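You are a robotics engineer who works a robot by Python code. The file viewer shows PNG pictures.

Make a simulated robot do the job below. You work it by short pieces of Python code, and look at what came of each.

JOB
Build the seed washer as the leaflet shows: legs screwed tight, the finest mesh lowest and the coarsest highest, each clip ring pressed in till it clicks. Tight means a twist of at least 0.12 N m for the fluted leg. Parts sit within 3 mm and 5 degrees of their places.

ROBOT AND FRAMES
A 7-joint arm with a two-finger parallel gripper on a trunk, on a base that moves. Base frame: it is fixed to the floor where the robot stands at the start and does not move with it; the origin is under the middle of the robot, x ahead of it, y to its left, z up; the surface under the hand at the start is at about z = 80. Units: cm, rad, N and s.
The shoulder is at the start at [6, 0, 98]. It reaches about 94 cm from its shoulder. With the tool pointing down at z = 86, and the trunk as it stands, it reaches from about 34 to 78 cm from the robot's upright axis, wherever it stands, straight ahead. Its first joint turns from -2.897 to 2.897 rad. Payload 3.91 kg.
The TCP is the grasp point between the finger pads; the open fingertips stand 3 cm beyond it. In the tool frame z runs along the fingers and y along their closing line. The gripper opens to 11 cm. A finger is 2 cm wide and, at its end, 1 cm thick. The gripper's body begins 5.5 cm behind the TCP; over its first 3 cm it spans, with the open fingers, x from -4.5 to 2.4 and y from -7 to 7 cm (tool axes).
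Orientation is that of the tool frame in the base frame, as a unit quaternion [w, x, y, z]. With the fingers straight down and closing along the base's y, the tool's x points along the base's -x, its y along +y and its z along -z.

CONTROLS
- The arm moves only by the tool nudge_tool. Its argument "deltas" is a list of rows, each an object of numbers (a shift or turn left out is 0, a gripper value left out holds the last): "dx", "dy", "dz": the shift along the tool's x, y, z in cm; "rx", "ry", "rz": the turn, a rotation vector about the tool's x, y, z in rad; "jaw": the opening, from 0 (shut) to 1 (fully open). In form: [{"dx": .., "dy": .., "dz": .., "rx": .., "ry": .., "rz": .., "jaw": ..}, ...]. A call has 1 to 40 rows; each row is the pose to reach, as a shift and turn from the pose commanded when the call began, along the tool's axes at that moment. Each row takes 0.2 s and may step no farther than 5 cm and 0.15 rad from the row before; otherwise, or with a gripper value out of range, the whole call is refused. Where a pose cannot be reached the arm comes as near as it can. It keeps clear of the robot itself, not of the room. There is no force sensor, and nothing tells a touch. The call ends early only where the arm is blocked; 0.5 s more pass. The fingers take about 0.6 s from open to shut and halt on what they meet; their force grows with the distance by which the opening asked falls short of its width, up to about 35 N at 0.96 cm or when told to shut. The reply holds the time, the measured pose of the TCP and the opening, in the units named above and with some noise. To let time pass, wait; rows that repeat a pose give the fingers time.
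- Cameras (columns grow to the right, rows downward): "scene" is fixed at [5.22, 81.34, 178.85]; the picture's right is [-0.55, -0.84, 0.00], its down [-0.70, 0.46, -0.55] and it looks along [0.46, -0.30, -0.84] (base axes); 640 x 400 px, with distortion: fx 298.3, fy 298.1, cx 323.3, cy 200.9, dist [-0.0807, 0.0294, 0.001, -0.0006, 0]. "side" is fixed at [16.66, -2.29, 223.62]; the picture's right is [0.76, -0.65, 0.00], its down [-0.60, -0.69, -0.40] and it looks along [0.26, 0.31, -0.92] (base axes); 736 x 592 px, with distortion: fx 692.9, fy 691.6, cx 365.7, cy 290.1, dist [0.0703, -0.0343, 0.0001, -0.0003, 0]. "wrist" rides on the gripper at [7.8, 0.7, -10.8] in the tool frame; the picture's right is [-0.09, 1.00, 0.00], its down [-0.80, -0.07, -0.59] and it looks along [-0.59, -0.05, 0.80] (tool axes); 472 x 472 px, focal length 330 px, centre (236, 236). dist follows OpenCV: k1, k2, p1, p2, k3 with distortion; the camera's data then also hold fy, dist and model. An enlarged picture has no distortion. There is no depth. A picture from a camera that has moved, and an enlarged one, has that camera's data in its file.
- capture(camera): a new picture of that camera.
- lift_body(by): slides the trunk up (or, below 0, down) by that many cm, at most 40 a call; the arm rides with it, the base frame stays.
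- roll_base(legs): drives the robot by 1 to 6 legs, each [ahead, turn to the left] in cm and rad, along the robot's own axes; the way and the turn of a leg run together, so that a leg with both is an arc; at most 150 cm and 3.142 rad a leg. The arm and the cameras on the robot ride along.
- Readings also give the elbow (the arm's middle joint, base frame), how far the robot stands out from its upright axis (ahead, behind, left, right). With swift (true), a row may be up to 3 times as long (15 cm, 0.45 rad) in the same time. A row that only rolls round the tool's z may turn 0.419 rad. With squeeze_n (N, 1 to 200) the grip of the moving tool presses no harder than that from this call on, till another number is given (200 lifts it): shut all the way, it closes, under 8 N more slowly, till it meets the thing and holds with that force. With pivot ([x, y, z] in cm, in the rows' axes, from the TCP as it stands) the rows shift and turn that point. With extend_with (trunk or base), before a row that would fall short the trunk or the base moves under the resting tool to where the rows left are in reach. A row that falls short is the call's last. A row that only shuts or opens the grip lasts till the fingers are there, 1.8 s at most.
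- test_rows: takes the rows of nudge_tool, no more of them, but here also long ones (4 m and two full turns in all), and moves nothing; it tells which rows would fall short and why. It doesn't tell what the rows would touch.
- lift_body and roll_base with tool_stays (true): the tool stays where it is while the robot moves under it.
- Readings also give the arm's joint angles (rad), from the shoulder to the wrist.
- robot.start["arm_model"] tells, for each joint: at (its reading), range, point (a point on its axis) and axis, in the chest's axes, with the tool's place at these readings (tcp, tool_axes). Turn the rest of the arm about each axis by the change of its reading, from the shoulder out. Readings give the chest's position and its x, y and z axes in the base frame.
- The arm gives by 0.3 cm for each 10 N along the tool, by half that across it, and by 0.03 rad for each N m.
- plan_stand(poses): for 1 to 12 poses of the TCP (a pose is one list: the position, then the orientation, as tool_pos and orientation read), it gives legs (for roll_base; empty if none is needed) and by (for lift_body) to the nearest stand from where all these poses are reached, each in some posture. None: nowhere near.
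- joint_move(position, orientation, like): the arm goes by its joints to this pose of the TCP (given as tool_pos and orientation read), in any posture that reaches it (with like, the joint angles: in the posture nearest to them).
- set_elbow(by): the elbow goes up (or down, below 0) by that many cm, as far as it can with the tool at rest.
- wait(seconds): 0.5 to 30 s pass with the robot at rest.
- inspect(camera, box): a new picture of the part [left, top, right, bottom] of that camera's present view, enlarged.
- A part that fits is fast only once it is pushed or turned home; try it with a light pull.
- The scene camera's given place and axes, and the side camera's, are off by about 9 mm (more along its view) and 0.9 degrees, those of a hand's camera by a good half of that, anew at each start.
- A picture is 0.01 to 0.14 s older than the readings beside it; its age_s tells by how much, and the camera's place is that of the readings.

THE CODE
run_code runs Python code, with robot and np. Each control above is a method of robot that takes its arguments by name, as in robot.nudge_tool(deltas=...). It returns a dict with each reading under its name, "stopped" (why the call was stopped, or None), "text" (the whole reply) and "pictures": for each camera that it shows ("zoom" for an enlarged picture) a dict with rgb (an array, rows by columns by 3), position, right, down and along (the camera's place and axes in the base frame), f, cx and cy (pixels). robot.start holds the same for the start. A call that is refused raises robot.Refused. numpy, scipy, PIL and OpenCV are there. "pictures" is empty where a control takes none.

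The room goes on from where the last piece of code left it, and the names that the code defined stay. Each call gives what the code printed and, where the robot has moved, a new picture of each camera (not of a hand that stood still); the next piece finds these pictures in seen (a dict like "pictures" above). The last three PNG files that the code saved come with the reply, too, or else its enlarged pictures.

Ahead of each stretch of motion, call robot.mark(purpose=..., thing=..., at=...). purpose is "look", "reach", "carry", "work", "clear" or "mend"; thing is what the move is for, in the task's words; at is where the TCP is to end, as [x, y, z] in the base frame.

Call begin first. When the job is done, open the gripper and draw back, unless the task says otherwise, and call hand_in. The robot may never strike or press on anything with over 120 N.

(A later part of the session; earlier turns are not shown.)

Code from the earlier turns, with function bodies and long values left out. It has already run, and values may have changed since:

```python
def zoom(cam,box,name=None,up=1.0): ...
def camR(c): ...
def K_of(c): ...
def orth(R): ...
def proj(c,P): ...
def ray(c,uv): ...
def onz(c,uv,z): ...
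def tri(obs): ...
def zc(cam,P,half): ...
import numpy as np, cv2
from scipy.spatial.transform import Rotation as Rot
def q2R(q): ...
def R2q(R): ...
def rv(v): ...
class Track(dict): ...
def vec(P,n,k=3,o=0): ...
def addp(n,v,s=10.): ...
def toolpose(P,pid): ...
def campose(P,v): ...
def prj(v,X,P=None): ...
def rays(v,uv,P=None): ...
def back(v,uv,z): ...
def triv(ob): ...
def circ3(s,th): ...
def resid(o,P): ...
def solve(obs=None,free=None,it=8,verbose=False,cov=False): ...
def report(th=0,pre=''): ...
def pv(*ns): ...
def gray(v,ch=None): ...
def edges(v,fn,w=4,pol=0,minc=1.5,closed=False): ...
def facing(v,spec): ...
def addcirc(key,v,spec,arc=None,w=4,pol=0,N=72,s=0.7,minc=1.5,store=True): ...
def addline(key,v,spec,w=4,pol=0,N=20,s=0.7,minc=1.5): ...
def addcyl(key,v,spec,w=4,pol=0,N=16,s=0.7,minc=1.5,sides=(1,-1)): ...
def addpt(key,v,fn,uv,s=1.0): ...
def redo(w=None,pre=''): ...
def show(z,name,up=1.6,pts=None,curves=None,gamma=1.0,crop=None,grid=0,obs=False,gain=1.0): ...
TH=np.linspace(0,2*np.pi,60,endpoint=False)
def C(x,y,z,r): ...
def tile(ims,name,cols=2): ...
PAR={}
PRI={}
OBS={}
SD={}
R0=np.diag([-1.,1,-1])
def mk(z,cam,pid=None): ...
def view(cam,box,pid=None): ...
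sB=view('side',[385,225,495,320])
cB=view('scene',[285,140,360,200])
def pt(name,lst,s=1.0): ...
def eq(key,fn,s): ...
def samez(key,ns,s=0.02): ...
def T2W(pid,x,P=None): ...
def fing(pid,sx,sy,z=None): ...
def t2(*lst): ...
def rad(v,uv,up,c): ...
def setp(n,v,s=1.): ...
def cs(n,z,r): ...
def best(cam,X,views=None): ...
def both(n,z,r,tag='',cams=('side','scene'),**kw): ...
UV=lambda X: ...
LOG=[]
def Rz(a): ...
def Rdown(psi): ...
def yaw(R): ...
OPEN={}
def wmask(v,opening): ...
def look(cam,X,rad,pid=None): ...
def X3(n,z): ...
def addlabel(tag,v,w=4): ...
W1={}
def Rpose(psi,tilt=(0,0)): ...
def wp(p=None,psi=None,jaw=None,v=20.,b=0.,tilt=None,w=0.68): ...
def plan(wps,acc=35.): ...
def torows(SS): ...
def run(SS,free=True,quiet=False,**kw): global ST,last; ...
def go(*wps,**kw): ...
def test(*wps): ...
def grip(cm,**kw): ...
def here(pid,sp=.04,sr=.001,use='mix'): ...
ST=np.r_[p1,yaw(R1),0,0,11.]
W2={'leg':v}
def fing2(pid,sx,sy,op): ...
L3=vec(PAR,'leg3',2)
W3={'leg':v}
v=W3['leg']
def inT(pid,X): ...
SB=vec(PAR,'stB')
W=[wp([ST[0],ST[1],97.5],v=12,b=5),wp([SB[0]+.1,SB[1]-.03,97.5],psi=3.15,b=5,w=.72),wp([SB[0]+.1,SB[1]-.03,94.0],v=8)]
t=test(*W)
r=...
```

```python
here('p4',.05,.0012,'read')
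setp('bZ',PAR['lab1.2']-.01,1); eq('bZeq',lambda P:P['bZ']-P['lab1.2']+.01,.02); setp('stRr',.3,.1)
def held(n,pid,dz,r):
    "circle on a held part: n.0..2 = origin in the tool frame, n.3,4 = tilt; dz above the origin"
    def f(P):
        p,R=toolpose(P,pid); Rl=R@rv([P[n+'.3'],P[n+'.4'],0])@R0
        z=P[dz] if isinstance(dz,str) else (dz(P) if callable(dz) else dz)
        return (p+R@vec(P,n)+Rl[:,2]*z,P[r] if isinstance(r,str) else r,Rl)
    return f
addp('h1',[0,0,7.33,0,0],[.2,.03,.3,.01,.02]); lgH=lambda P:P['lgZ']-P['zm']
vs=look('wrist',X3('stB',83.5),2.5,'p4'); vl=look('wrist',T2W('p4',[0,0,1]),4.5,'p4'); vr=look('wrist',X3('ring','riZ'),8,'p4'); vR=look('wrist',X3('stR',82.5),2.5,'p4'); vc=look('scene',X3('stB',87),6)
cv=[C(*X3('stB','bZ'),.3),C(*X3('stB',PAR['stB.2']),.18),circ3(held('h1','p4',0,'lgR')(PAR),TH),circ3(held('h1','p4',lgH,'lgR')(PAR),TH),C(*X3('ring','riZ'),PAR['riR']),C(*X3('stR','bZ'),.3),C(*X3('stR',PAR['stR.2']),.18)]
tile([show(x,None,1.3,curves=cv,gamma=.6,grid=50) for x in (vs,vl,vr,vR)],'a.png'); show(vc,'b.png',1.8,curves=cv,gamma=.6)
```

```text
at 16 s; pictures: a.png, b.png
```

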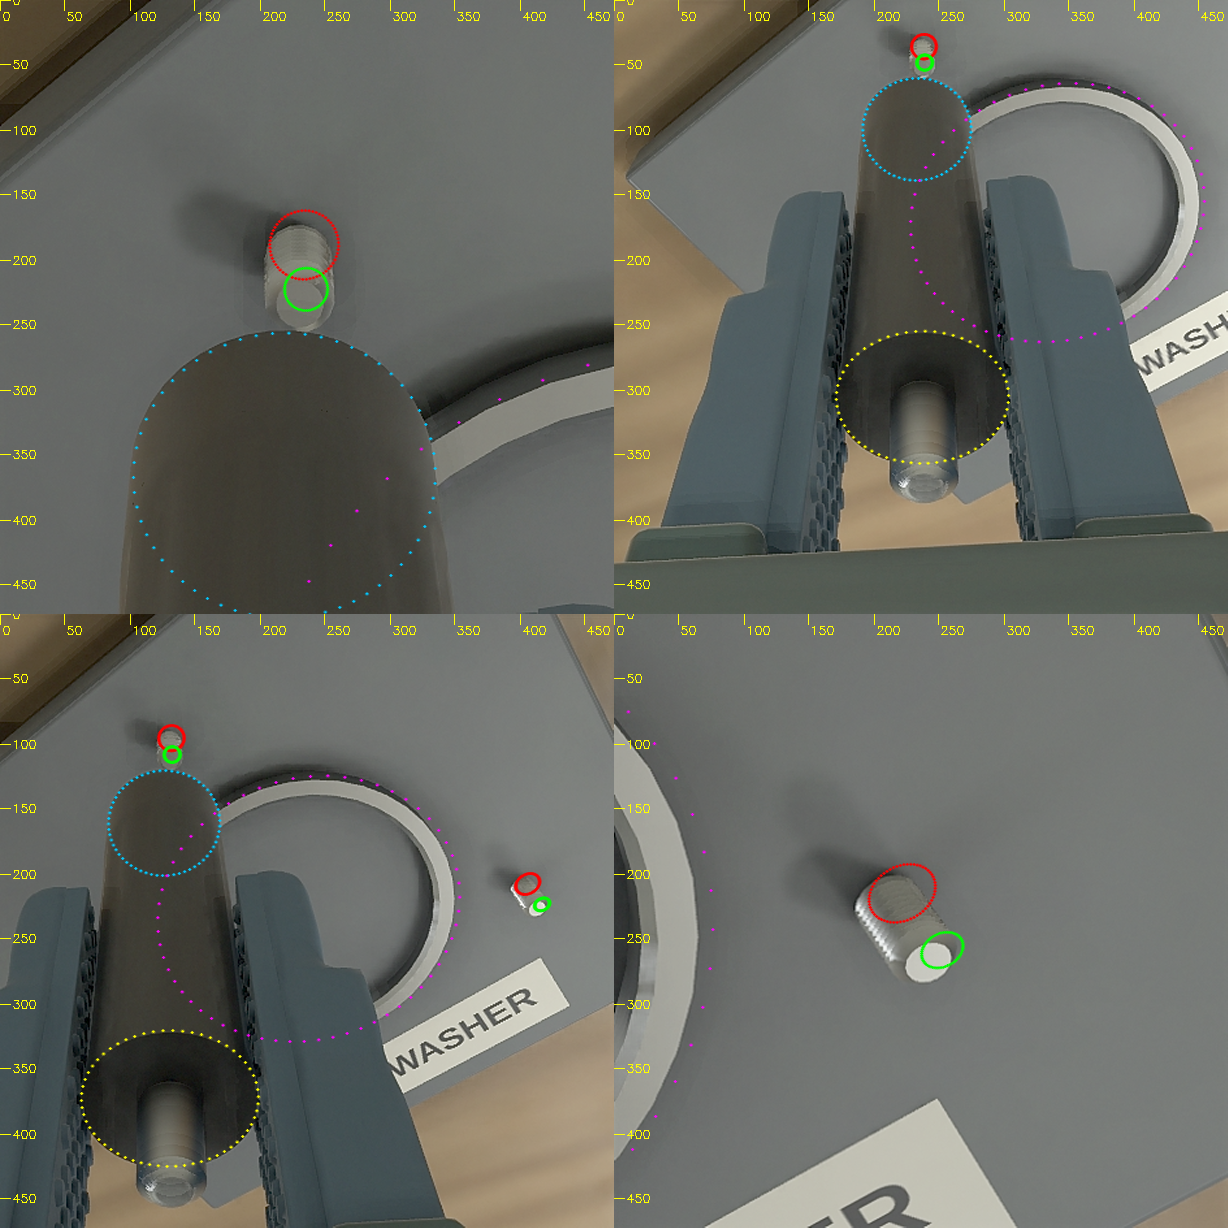

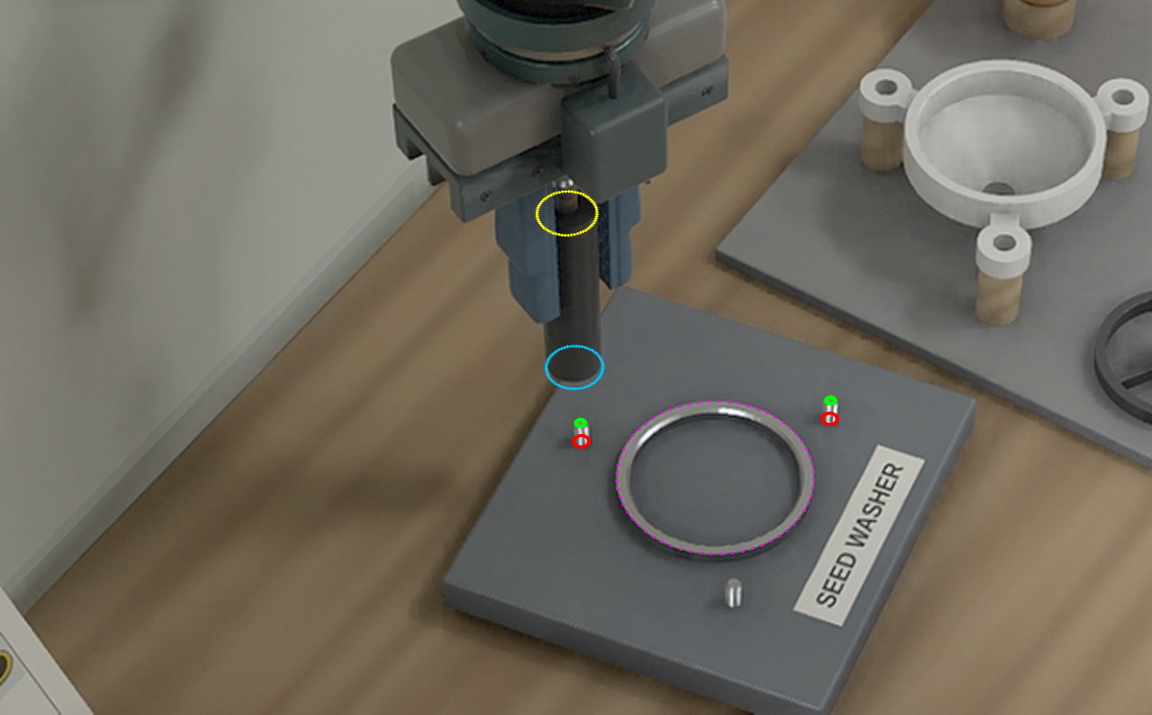

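```python
def maskout(v,pts,grow=4):
    m=np.zeros(v['rgb'].shape[:2],np.uint8); cv2.fillConvexPoly(m,cv2.convexHull(np.clip(prj(v,pts),-3e4,3e4).astype(np.int32)),255)
    m=cv2.dilate(m,np.ones((2*grow+1,)*2,np.uint8)); v['mask']=np.where(m>0,0,v.get('mask',255)).astype(np.uint8); return v
def nomask(v): return {k:x for k,x in v.items() if k!='mask'}
def leghull(h,pid): return np.r_[circ3(held(h,pid,0,1.15)(PAR),TH),circ3(held(h,pid,10,1.15)(PAR),TH)]
addpt('4stB',vs,lambda P:vec(P,'stB'),np.array([300,306.5])/1.3,1.5); addpt('4stR',vR,lambda P:vec(P,'stR'),np.array([314.5,348.5])/1.3,1.5)
solve()
maskout(vr,leghull('h1','p4'))
addcirc('4ring',vr,cs('ring','riZ','riR'),pol=-1,w=5); addlabel('4',vr,5)
vl2=nomask(vl); vs2=nomask(vs)
addcirc('4hb',vs2,held('h1','p4',0,'lgR'),arc=(-80,80),w=5,pol=1); addcirc('4ht',vl2,held('h1','p4',lgH,'lgR'),arc=[(105,150),(210,255)],w=5,pol=1)
addcirc('4hp',vl2,held('h1','p4',lgH,'pnR'),arc=(-70,70),w=4)
addpt('4hpin',vl2,lambda P:held('h1','p4',lambda P:P['pin3.2']-P['zm'],0)(P)[0],np.array([924-614,487])/1.3,1.5)
addcirc('4hbc',vc,held('h1','p4',0,'lgR'),arc=(-70,70),w=4,pol=1)
addcyl('4hc',vc,lambda P:(held('h1','p4',.5,0)(P)[0],held('h1','p4',2.3,0)(P)[0],P['lgR']),w=3,pol=1)
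solve(); redo(3,'4'); solve(); report(.8,'4'); report(1.5)
pv('he','p0','p1','p2','p3','p4','h1','ring','riZ','riR','stB','stL','stR','bZ','zm','lgZ','pin3','fh','fz')
print('leg bottom',held('h1','p4',0,0)(PAR)[0],'axis',held('h1','p4',0,0)(PAR)[2][:,2])
tile([show(x,None,1.1,obs=True,gamma=.6) for x in (vs2,vl2,vr)]+[show(vc,None,1.3,obs=True,gamma=.6,crop=[150,0,550,397])],'a.png')
```

```text
0yellowi@side cur 33 1.51
0greeni@side cur 32 1.99
2fl pt 2 1.51
2legsR cur 13 1.7
he [-0.333 -0.316  0.786  0.003 -0.007 -0.006] +- [0.028 0.014 0.055 0.001 0.001 0.001]
p0 [-0.005  0.031 -0.05   0.    -0.    -0.   ] +- [0.035 0.036 0.034 0.001 0.001 0.001]
p1 [-0.038 -0.003  0.042 -0.001  0.     0.001] +- [0.037 0.037 0.033 0.001 0.001 0.001]
p2 [ 0.008  0.066  0.006 -0.001  0.     0.   ] +- [0.033 0.031 0.032 0.001 0.001 0.001]
p3 [-0.015 -0.041 -0.061 -0.    -0.001 -0.   ] +- [0.033 0.032 0.034 0.001 0.001 0.001]
p4 [ 0.05  -0.054  0.054 -0.001 -0.     0.001] +- [0.041 0.034 0.034 0.001 0.001 0.001]
h1 [ 0.077 -0.01   7.213  0.001  0.001] +- [0.023 0.006 0.06  0.001 0.002]
ring [71.284 37.231] +- [0.032 0.031]
riZ [82.531] +- [0.065]
riR [3.892] +- [0.005]
stB [76.113 40.422 83.119] +- [0.036 0.036 0.069]
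stL [66.117 39.835 83.116] +- [0.045 0.042 0.07 ]
stR [71.608 31.445 83.117] +- [0.035 0.032 0.068]
bZ [81.965] +- [0.068]
zm [80.736] +- [0.067]
lgZ [89.21] +- [0.062]
pin3 [82.102 -2.436 90.674] +- [0.039 0.034 0.066]
fh [5.559] +- [0.017]
fz [2.99] +- [0.039]
leg bottom [76.182 40.592 86.851] axis [-0.003 -0.001  1.   ]
at 16 s; pictures: a.png
```

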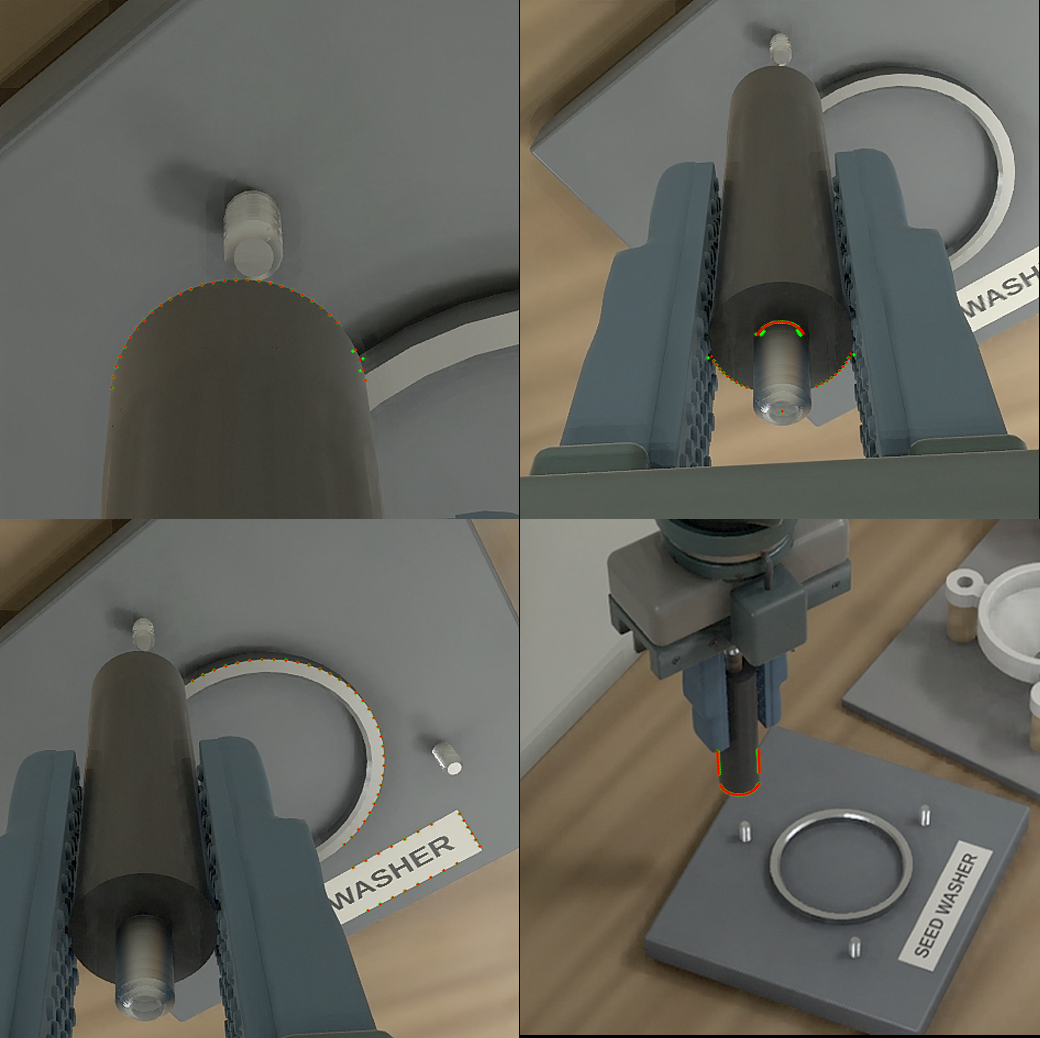

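```python
lb=held('h1','p4',0,0)(PAR)[0]; SB=vec(PAR,'stB')
d=np.array([SB[0],SB[1],82.72])-lb; d[0]+=0.02; d[2]+=0.04; print(d)
tgt=ST[:3]+d
r=go(wp([tgt[0],tgt[1],tgt[2]+1.2],psi=3.58,v=6,b=.5),wp(tgt,v=1.5))
def locate(pid,h=None,w=8,hull=None,name='a.png',extra=[]):
    tag=pid+'_'
    vr=look('wrist',X3('ring','riZ'),9,pid)
    if vr is None: vr=wmask(view('wrist',[0,0,472,472],pid),OPEN[pid])
    if h: maskout(vr,leghull(h,pid))
    for x in extra: maskout(vr,x)
    addcirc(tag+'ring',vr,cs('ring','riZ','riR'),pol=-1,w=w,minc=5); addlabel(tag,vr,w)
    vs=[vr]
    if h:
        vb=nomask(look('wrist',T2W(pid,[0,0,7.3]),2.5,pid)); vt=nomask(look('wrist',T2W(pid,[0,0,-1.5]),1.6,pid)); vs+=[vb,vt]
        addcirc(tag+'hb',vb,held(h,pid,0,'lgR'),arc=(-75,75),w=8,pol=1); addcirc(tag+'ht',vt,held(h,pid,lgH,'lgR'),arc=[(115,150),(210,245)],w=10); addcirc(tag+'hp',vt,held(h,pid,lgH,'pnR'),arc=(-50,50),w=10)
    sub=lambda:{k:o for k,o in OBS.items() if k.startswith(tag)}
    fr=lambda k:k.startswith(pid+'.') or (h and k.startswith(h+'.'))
    solve(sub(),fr); redo(3,tag); solve(sub(),fr)
    p,R=toolpose(PAR,pid); print('tool',p,'vs cmd',p-ST[:3],'rot mrad',(1000*Rot.from_matrix(R@Rpose(ST[3],ST[4:6]).T).as_rotvec()).round(1),'sd',np.array([SD.get(f'{pid}.{i}',9) for i in range(6)]).round(4))
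    if h: print('in hand',vec(PAR,h,5),'foot',held(h,pid,0,0)(PAR)[0])
    return vs
here('p5',.08,.002,'read'); addp('h1b',vec(PAR,'h1',5),[.05,.02,.3,.01,.01])
vs=locate('p5','h1b'); vc=look('scene',X3('stB',84),5)
tile([show(x,None,1.1,obs=True,gamma=.6) for x in vs]+[show(vc,None,2.6,gamma=.6,crop=[220,100,420,300])],'a.png')
```

```text
[-0.049 -0.171 -4.091]
t=18.0 cmd [76.244 40.217 89.909  3.58 ] err [-0.074  0.033  0.151] rot(mrad) [ 0.   0.  -2.8] open 2.13 q [0.019, 0.949, 0.354, 1.236, -0.337, 1.012, -2.805] chest z 106.86
tool [76.17 40.25 90.06] vs cmd [-0.074  0.033  0.151] rot mrad [ 0.   0.  -2.8] sd [0.08  0.08  0.08  0.002 0.002 0.002]
in hand [ 0.112 -0.029  7.197  0.003  0.003] foot [76.259 40.323 82.863]
at 18 s; pictures: scene, wrist, side, a.png
```

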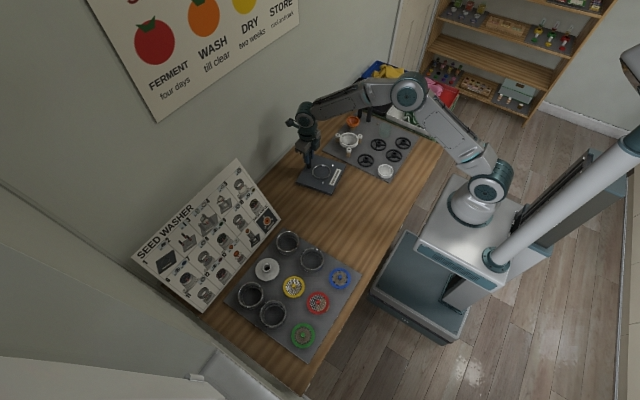

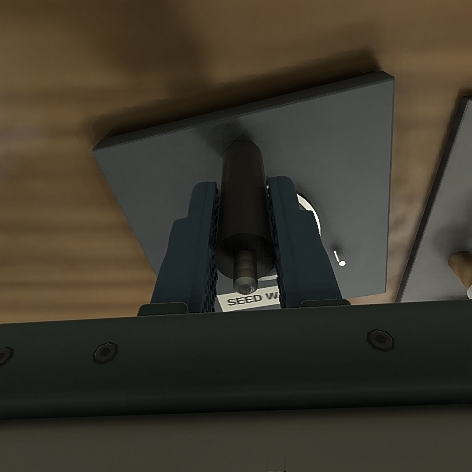

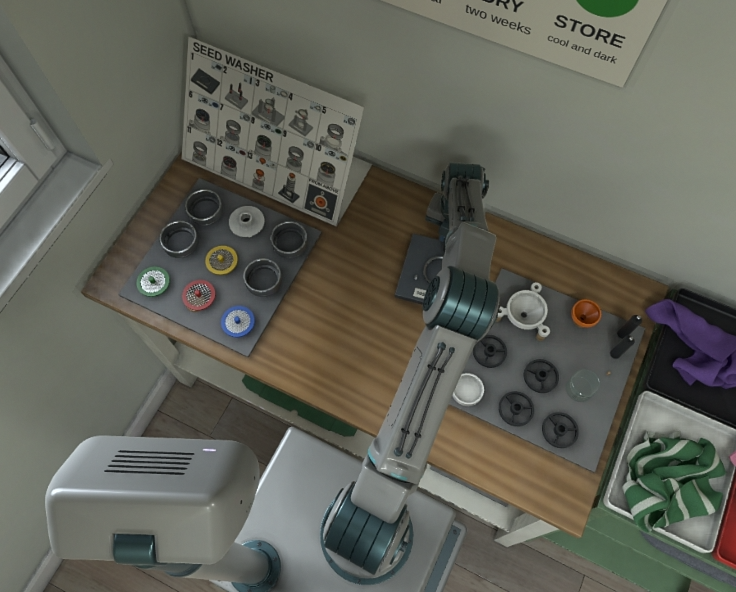

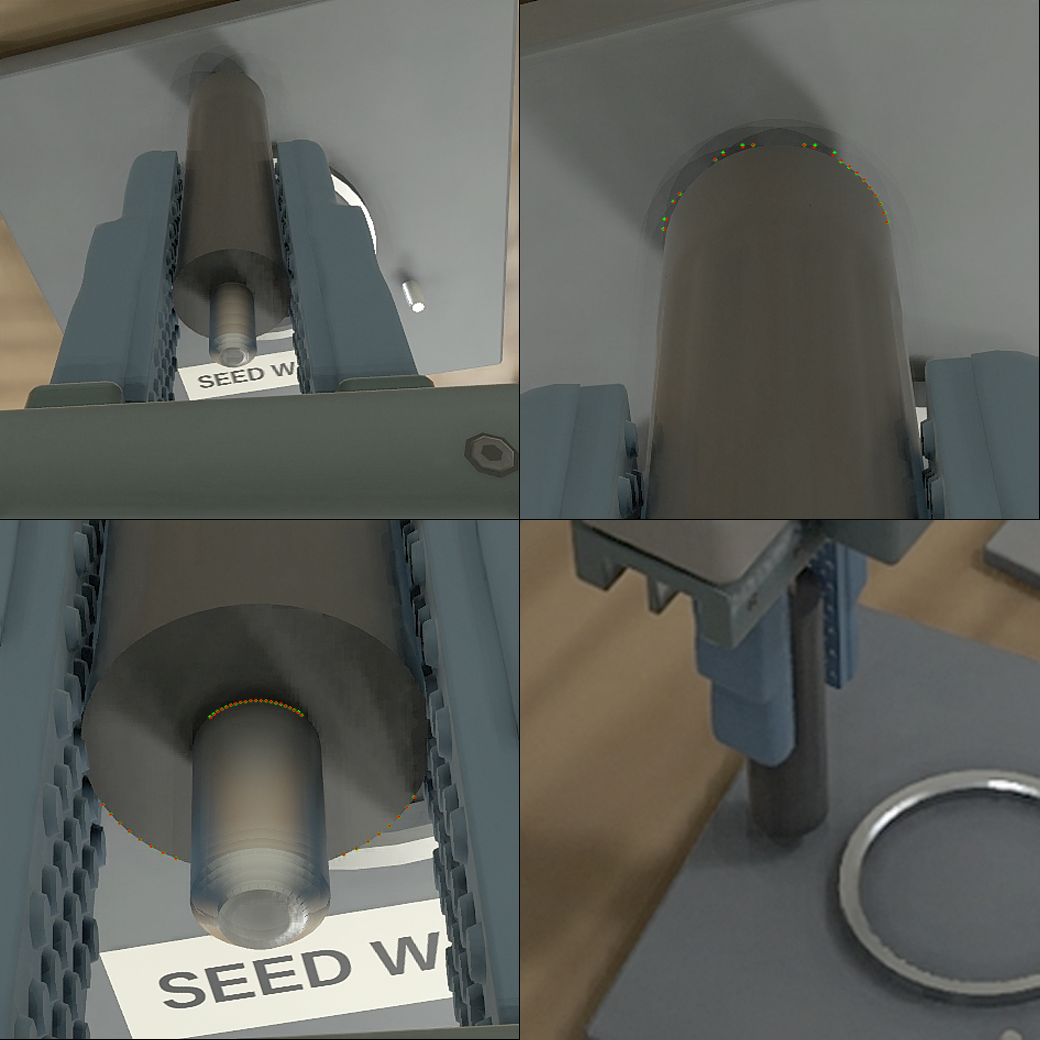

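```python
cor=[t2((sB,a,1.6),(cB,b,2))[0] for a,b in [((322,87),(290,548)),((1037,263),(508,180)),((884,879),(950,321)),((147,686),(762,708))]]
print(np.array(cor))
cc=np.mean(cor,0); ex=(cor[0]+cor[1]-cor[2]-cor[3])[:2]/4; ey=(cor[0]+cor[3]-cor[1]-cor[2])[:2]/4
addp('pl',[cc[0],cc[1],np.arctan2(ex[1],ex[0]),np.linalg.norm(ex),np.linalg.norm(ey),PAR['bZ']-.08],[1,1,.1,1,1,.3]); print(vec(PAR,'pl',6))
def plc(P,i):
    x,y,a,hx,hy,z=vec(P,'pl',6); sx,sy=[(1,1),(1,-1),(-1,-1),(-1,1)][i%4]
    return np.array([x+sx*hx*np.cos(a)-sy*hy*np.sin(a),y+sx*hx*np.sin(a)+sy*hy*np.cos(a),z])
def addplate(tag,v,w=5):
    p,_=campose(PAR,v)
    for i in range(4):
        A,B=plc(PAR,i),plc(PAR,i+1); m=(A+B)/2; n=m[:2]-vec(PAR,'pl',2); n/=np.linalg.norm(n)
        if (p-m)[:2]@n<-0.3: addline(f'{tag}pl{i}',v,lambda P,i=i:(plc(P,i)*.96+.04*plc(P,i+1),plc(P,i)*.04+.96*plc(P,i+1)),w=w,N=40,minc=4)
setp('stT',.19,.05)
def addstud(tag,pid,n,w=6):
    v=look('wrist',vec(PAR,n),1.5,pid)
    if v is not None: addcirc(tag+n,v,lambda P:(vec(P,n),P['stT']),w=w,N=24,minc=3,pol=0)
    return v
addplate('0s',sB); addplate('0c',cB); addplate('1',W1['ring']); addplate('4',vr); addplate('4l',vl)
addcirc('4stRc',vR,lambda P:(vec(P,'stR'),P['stT']),w=4,N=24,pol=-1)
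vr5=vs[0]; vf=maskout(wmask(view('wrist',[80,40,420,380],'p5'),2.13),leghull('h1','p5')); addplate('p5_',vf,8); v5R=addstud('p5_','p5','stR',10)
v5l=look('wrist',(vec(PAR,'lab1')+vec(PAR,'lab4'))/2,2,'p5'); 
addpt('p5_lab1',vs[2],lambda P:vec(P,'lab1'),np.array([100,953-519])/1.1,3)
for k in ['p5_hb']: OBS.pop(k,None)
solve(); redo(3,'p5_'); redo(3,'4'); solve(); report(.8,'p5'); report(.8,'4'); report(.8,'0s');report(.8,'0c')
pv('pl','p4','p5','h1','h1b','stB','stT'); print(toolpose(PAR,'p5')[0]-ST[:3],'foot',held('h1','p5',0,0)(PAR)[0],held('h1b','p5',0,0)(PAR)[0])
tile([show(vf,None,1.3,obs=True,gamma=.6),show(v5R,None,1.3,obs=True,gamma=.6)],'a.png')
```

```text
[[73.2   48.578 81.793]
 [82.538 34.535 81.747]
 [69.331 25.895 81.83 ]
 [60.012 39.856 81.971]]
[71.27  37.216  0.582  7.898  8.413 81.885]
4lpl3 cur 13 0.83
pl [71.275 37.212  0.58   7.992  8.481 81.786] +- [0.031 0.029 0.001 0.022 0.011 0.063]
p4 [ 0.063 -0.061  0.071 -0.     0.     0.001] +- [0.037 0.032 0.03  0.001 0.001 0.001]
p5 [-0.055  0.052 -0.015  0.    -0.    -0.001] +- [0.042 0.04  0.036 0.002 0.002 0.002]
h1 [ 0.072 -0.011  7.226  0.001  0.001] +- [0.021 0.006 0.055 0.001 0.002]
h1b [ 0.08  -0.009  7.218  0.001  0.002] +- [0.043 0.017 0.055 0.002 0.004]
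stB [76.118 40.42  83.121] +- [0.034 0.034 0.063]
stT [0.199] +- [0.002]
[-0.129  0.084  0.136] foot [76.177 40.345 82.819] [76.186 40.347 82.827]
at 18 s; pictures: a.png
```

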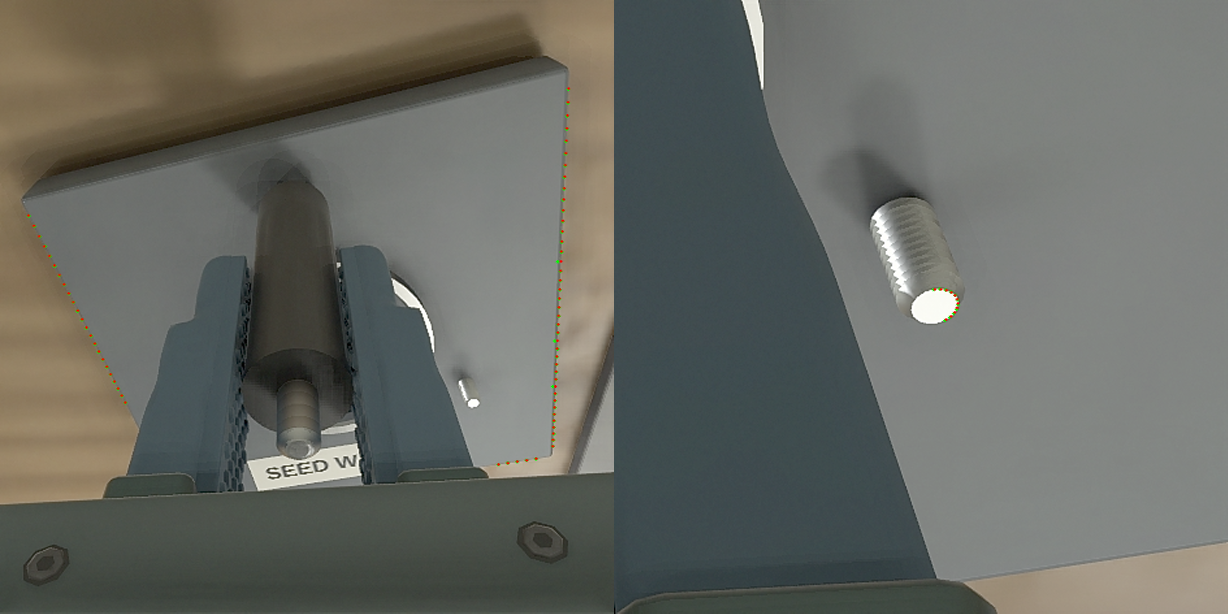

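```python
def locate(pid,h=None,w=8,extra=[],studs=('stB','stL','stR'),op=None,quiet=False):
    tag=pid+'_'; vs=[]
    for box in ([0,0,330,330],[142,0,472,330]):
        v=wmask(view('wrist',box,pid),OPEN[pid])
        if h: maskout(v,leghull(h,pid),2)
        for x in extra: maskout(v,x,2)
        t=tag+str(len(vs)); addplate(t,v,w*.6); addcirc(t+'ring',v,cs('ring','riZ','riR'),pol=-1,w=w*.5,minc=5); addlabel(t,v,w*.5); vs.append(v)
    for n in studs:
        uv=prj(vs[0],vec(PAR,n))[0]; ok=False
        for v in vs[:2]:
            u=prj(v,vec(PAR,n))[0].astype(int); ok|=bool(0<u[0]<472 and 0<u[1]<472 and v['mask'][u[1],u[0]])
        if ok: addstud(tag,pid,n,w*1.5)
    if h:
        vt=nomask(look('wrist',T2W(pid,[0,0,-1.5]),1.8,pid)); vs+=[vt]
        addcirc(tag+'ht',vt,held(h,pid,lgH,'lgR'),arc=[(115,150),(210,245)],w=14); addcirc(tag+'hp',vt,held(h,pid,lgH,'pnR'),arc=(-50,50),w=14)
    sub=lambda:{k:o for k,o in OBS.items() if k.startswith(tag)}
    fr=lambda k:k.startswith(pid+'.') or (h and k.startswith(h+'.'))
    solve(sub(),fr); redo(3,tag); solve(sub(),fr)
    p,R=toolpose(PAR,pid); print(' seen tool',p,'vs cmd',p-ST[:3],'rot mrad',(1000*Rot.from_matrix(R@Rpose(ST[3],ST[4:6]).T).as_rotvec()).round(1),'sd',np.array([SD.get(f'{pid}.{i}',9) for i in range(6)]).round(4))
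    if h: print(' in hand',vec(PAR,h,5),'foot',held(h,pid,0,0)(PAR)[0])
    report(1.2,tag)
    return vs
NP=[5]
def nxt(sp=.06,sr=.0015):
    NP[0]+=1; return here(f'p{NP[0]}',sp,sr,'read')
HH=['h1']
def newh(sx=.01):
    n=f'hh{NP[0]}'; addp(n,vec(PAR,HH[0],5),[sx,.02,.5,.001,.001]); return n
robot.mark(purpose='work',thing='fluted leg',at=[SB[0],SB[1],89.3])
r=go(wp(ST[:3]+[-.03,.05,-.3],v=1.0))
pid=nxt(); vs=locate(pid,newh())
tile([show(x,None,.8,obs=True,gamma=.6) for x in vs],'a.png',3)
```

```text
t=18.7 cmd [76.214 40.267 89.609  3.58 ] err [-0.134  0.063  0.161] rot(mrad) [ 0.4 -2.  -5.2] open 2.13 q [0.017, 0.955, 0.353, 1.236, -0.34, 1.007, -2.801] chest z 106.85
 seen tool [76.121 40.326 89.699] vs cmd [-0.093  0.059  0.09 ] rot mrad [ 0.6 -2.3 -4.9] sd [0.022 0.022 0.02  0.001 0.001 0.001]
 in hand [ 0.078 -0.007  7.217  0.001  0.   ] foot [76.205 40.37  82.482]
at 19 s; pictures: scene, wrist, side, a.png
```

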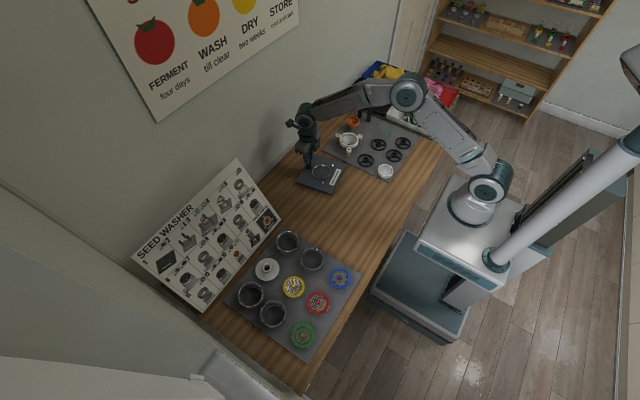

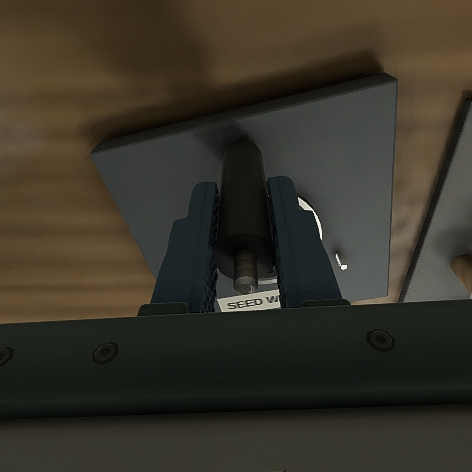

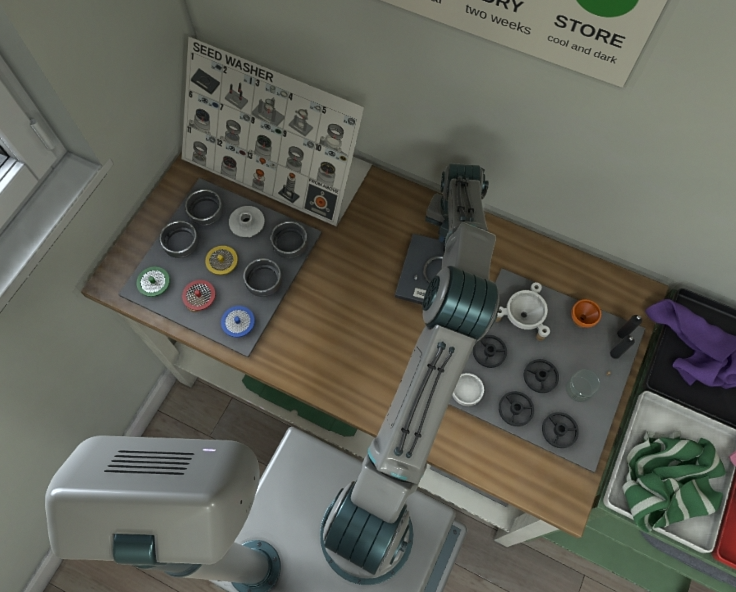

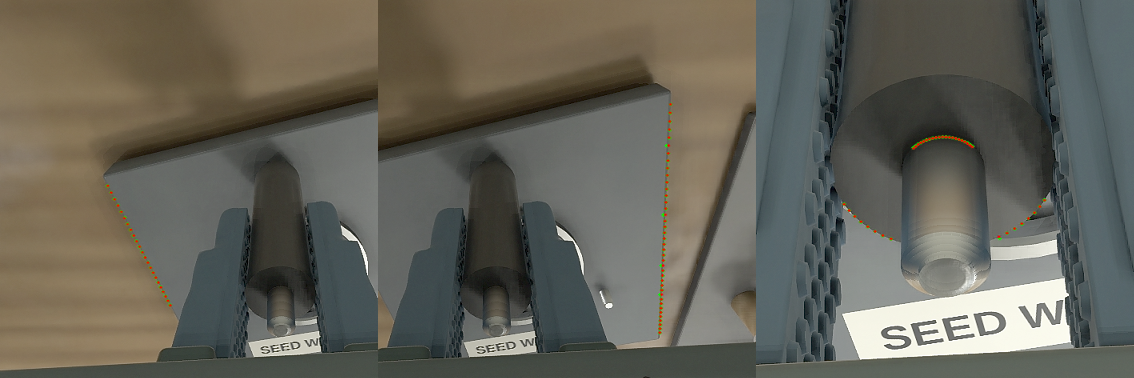

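```python
r=go(wp(ST[:3]+[-.04,.03,-.3],v=1.0))
pid=nxt(); vs=locate(pid,newh())
tile([show(x,None,.6,obs=True,gamma=.6) for x in vs],'a.png',3)
```

```text
t=19.3 cmd [76.174 40.297 89.309  3.58 ] err [-0.034  0.053  0.281] rot(mrad) [ 0.4 -2.  -5.2] open 2.13 q [0.016, 0.958, 0.351, 1.234, -0.34, 1.005, -2.801] chest z 106.86
 seen tool [76.11  40.357 89.602] vs cmd [-0.064  0.059  0.293] rot mrad [ 0.6 -1.6 -4.5] sd [0.023 0.022 0.021 0.001 0.001 0.001]
 in hand [ 0.076 -0.01   7.224  0.001  0.001] foot [76.186 40.402 82.378]
at 19 s; pictures: scene, wrist, side, a.png
```

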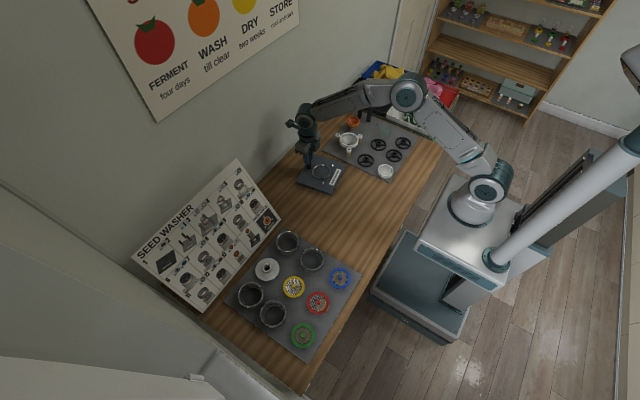

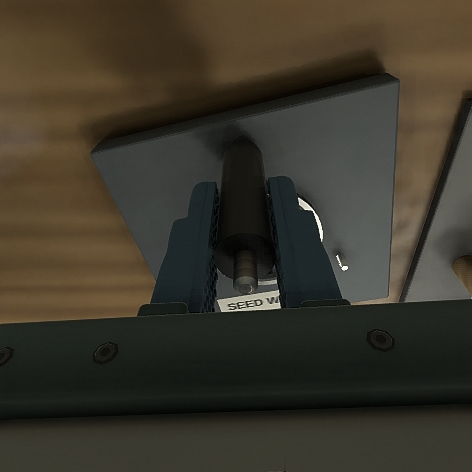

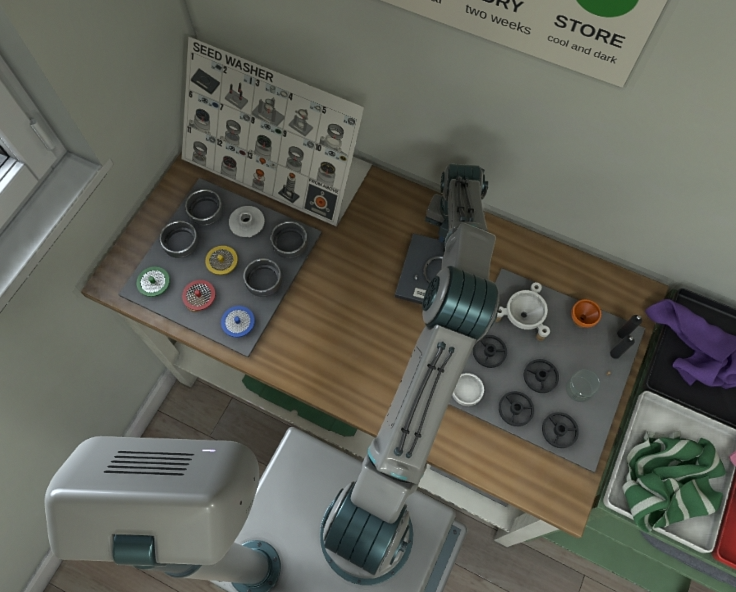

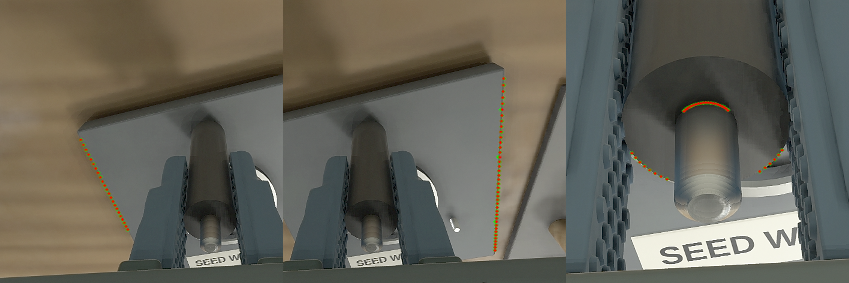

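```python
def turn(center,dpsi,dz,off=(0.05,0),step=0.145,**kw):
    n=int(np.ceil(abs(dpsi)/step))+1; SS=[]
    f=np.r_[.5,np.ones(n-2),.5] if n>2 else np.ones(n); f=np.cumsum(f)/f.sum()
    c0=ST[:2]+(Rdown(ST[3])@[off[0],off[1],0])[:2]
    for i,t in enumerate(f):
        s=ST.copy(); s[3]+=dpsi*t; s[2]+=dz*t; k=min(1,(i+1)/3)
        s[:2]=c0*(1-k)+k*np.array(center)-(Rdown(s[3])@[off[0],off[1],0])[:2]; SS.append(s)
    return run(SS,free=False,**kw)
cen=vec(PAR,'stB',2)-[-.08,.06]
r=turn(cen,-np.pi,-.05)
pid=nxt(); vs=locate(pid,newh())
tile([show(x,None,.8,obs=True,gamma=.6) for x in vs],'a.png',3)
```

```text
t=24.3 cmd [76.243 40.382 89.259  0.438] err [-0.113  0.008  0.371] rot(mrad) [-2.  -0.4  1.1] open 2.13 q [-0.365, 0.962, -0.342, 1.229, 0.33, 1.005, -0.063] chest z 106.81
 seen tool [76.182 40.417 89.556] vs cmd [-0.061  0.035  0.298] rot mrad [-1.7 -0.9  3.4] sd [0.014 0.013 0.016 0.001 0.001 0.001]
 in hand [ 0.077 -0.014  7.22   0.001  0.001] foot [76.125 40.36  82.337]
at 24 s; pictures: scene, wrist, side, a.png
```

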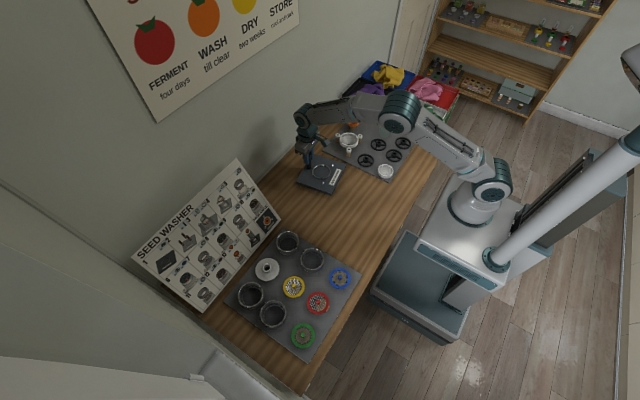

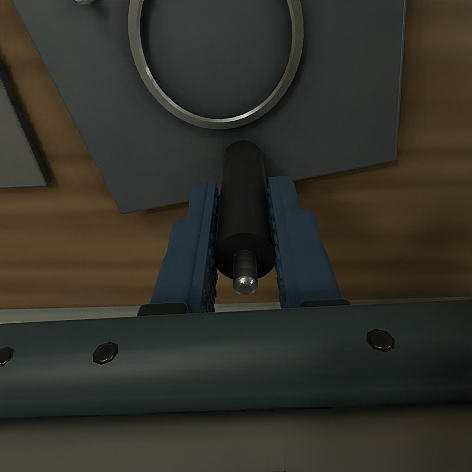

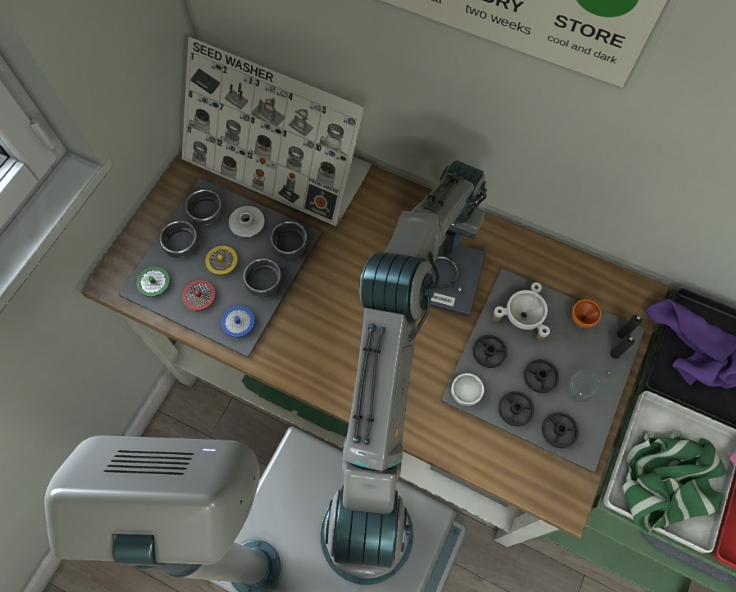

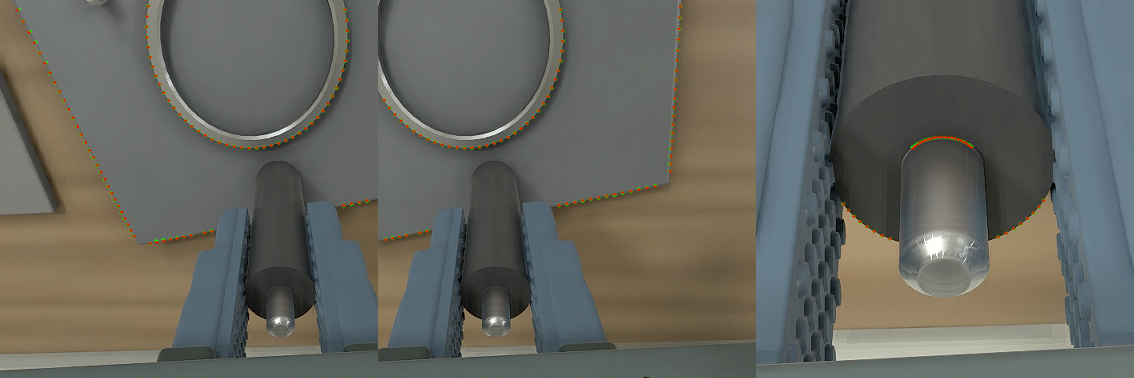

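```python
r=turn(cen+[0,.02],-2.9,-.03,off=(0.06,0))
pid=nxt(); vs=locate(pid,newh())
tile([show(x,None,.6,obs=True,gamma=.6) for x in vs],'a.png',3)
```

```text
t=28.9 cmd [76.151 40.343 89.229 -2.462] err [-0.131 -0.123  0.301] rot(mrad) [ 0.7 -1.9 -1.1] open 2.13 q [-0.628, 1.117, -0.894, 1.239, 0.866, 1.169, 2.56] chest z 106.8
 seen tool [75.983 40.276 89.492] vs cmd [-0.169 -0.066  0.263] rot mrad [ 1.2 -1.8 -0.6] sd [0.051 0.037 0.022 0.001 0.001 0.001]
 in hand [ 0.078 -0.01   7.212  0.001  0.   ] foot [76.051 40.342 82.28 ]
at 29 s; pictures: scene, wrist, side, a.png
```

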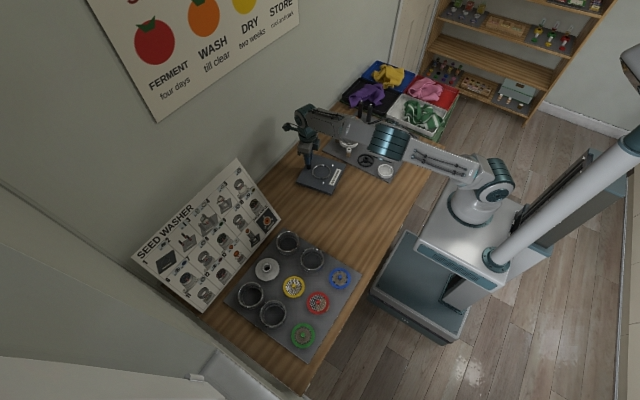

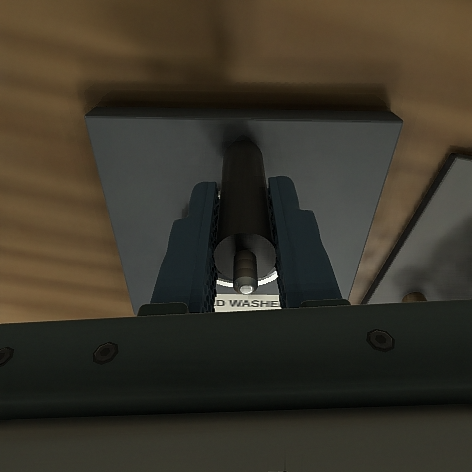

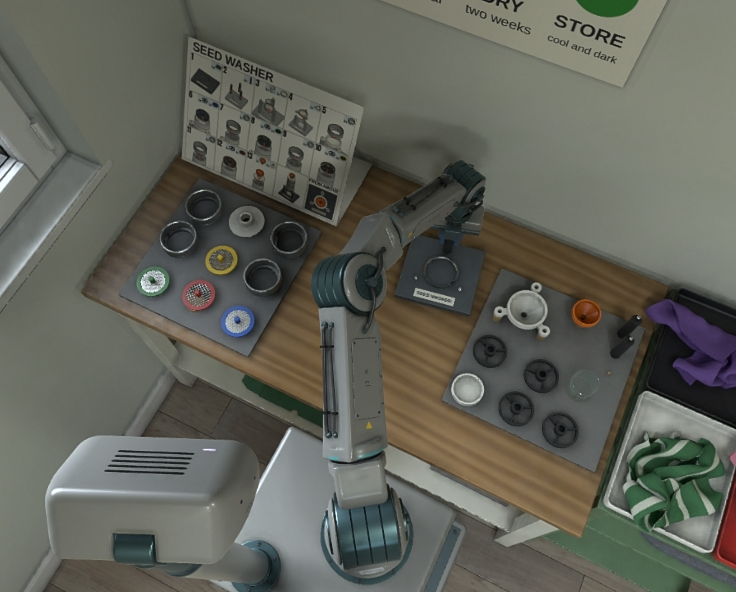

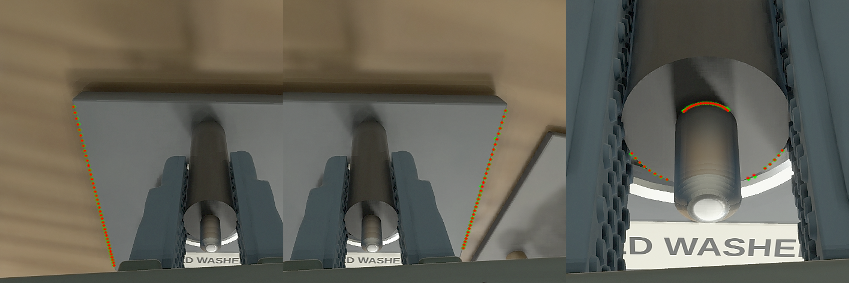

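```python
for pid in ('p7','p8','p9'):
    h=f'hh{pid[1:]}'; eq(pid+'ax',lambda P,h=h,pid=pid:held(h,pid,0,0)(P)[0][:2]-vec(P,'stB',2),.04)
for n in (6,7,8,9):
    h=f'hh{n}'
    for i in range(5): PRI[f'{h}.{i}']=(PAR[f'{h}.{i}'],1.)
    eq(h+'same',lambda P,h=h:vec(P,h,5)-vec(P,'h1',5),np.array([.01,.02,.03,.002,.003]))
addp('slip',0,.05); eq('grasp1',lambda P:np.r_[toolpose(P,'p3')[0][2]-P['zm']-P['h1.2'],inT_(P,'p3',np.r_[vec(P,'leg3',2),P['zm']])[0]-P['h1.0']],.04)
def inT_(P,pid,X): p,R=toolpose(P,pid); return (np.array(X)-p)@R
solve(); pv('he','h1','stB','stL','stR','bZ','zm','lgZ','riZ','ring')
for n in (6,7,8,9): print(n,held(f'hh{n}',f'p{n}',0,0)(PAR)[0],toolpose(PAR,f'p{n}')[0]-[l for l in LOG if 'ST' in l][n-1]['ST'][:3])
def roll(dpsi,step=.3,**kw):
    n=int(np.ceil(abs(dpsi)/step))+2 if abs(dpsi)>1 else int(np.ceil(abs(dpsi)/step))
    f=np.ones(n)
    if abs(dpsi)>1: f[[0,-1]]=.33; f[[1,-2]]=.67
    f=np.cumsum(f)/f.sum(); SS=np.tile(ST,(n,1)); SS[:,3]+=dpsi*f
    return run(SS,**kw)
r=grip(3.6)
r=roll(6.1,.33)
pid=nxt(); vs=locate(pid,None,extra=[np.r_[C(*X3('stB',82),1.2),C(*X3('stB',92.5),1.2)]])
```

```text
he [-0.331 -0.316  0.792  0.002 -0.007 -0.006] +- [0.024 0.013 0.05  0.001 0.001 0.001]
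h1 [ 0.071 -0.011  7.226  0.001  0.002] +- [0.018 0.005 0.051 0.001 0.001]
stB [76.116 40.388 83.155] +- [0.025 0.025 0.057]
stL [66.119 39.81  83.151] +- [0.039 0.035 0.059]
stR [71.605 31.421 83.152] +- [0.024 0.022 0.055]
bZ [81.998] +- [0.057]
zm [80.762] +- [0.058]
lgZ [89.233] +- [0.056]
riZ [82.564] +- [0.053]
ring [71.282 37.209] +- [0.022 0.021]
6 [76.19  40.349 82.503] [-0.102  0.041  0.115]
7 [76.159 40.377 82.389] [-0.084  0.036  0.31 ]
8 [76.121 40.35  82.356] [-0.068  0.021  0.322]
9 [76.102 40.362 82.305] [-0.115 -0.042  0.291]
t=29.4 cmd [76.151 40.343 89.229 -2.462] err [-0.211  0.107  0.221] rot(mrad) [ 0.7 -1.9 -3. ] open 3.62 q [-0.63, 1.117, -0.894, 1.244, 0.866, 1.166, 2.56] chest z 106.8
t=34.1 cmd [76.151 40.343 89.229  3.638] err [-0.151  0.117  0.111] rot(mrad) [-1.9 -0.5  2.4] open 3.62 q [0.023, 0.965, 0.368, 1.236, -0.361, 1.004, -2.85] chest z 106.97
 seen tool [75.974 40.444 89.372] vs cmd [-0.177  0.101  0.143] rot mrad [-2.1 -0.5  2. ] sd [0.02  0.017 0.019 0.001 0.001 0.001]
at 34 s; pictures: scene, wrist, side, 133_zoom.png, 134_zoom.png
```

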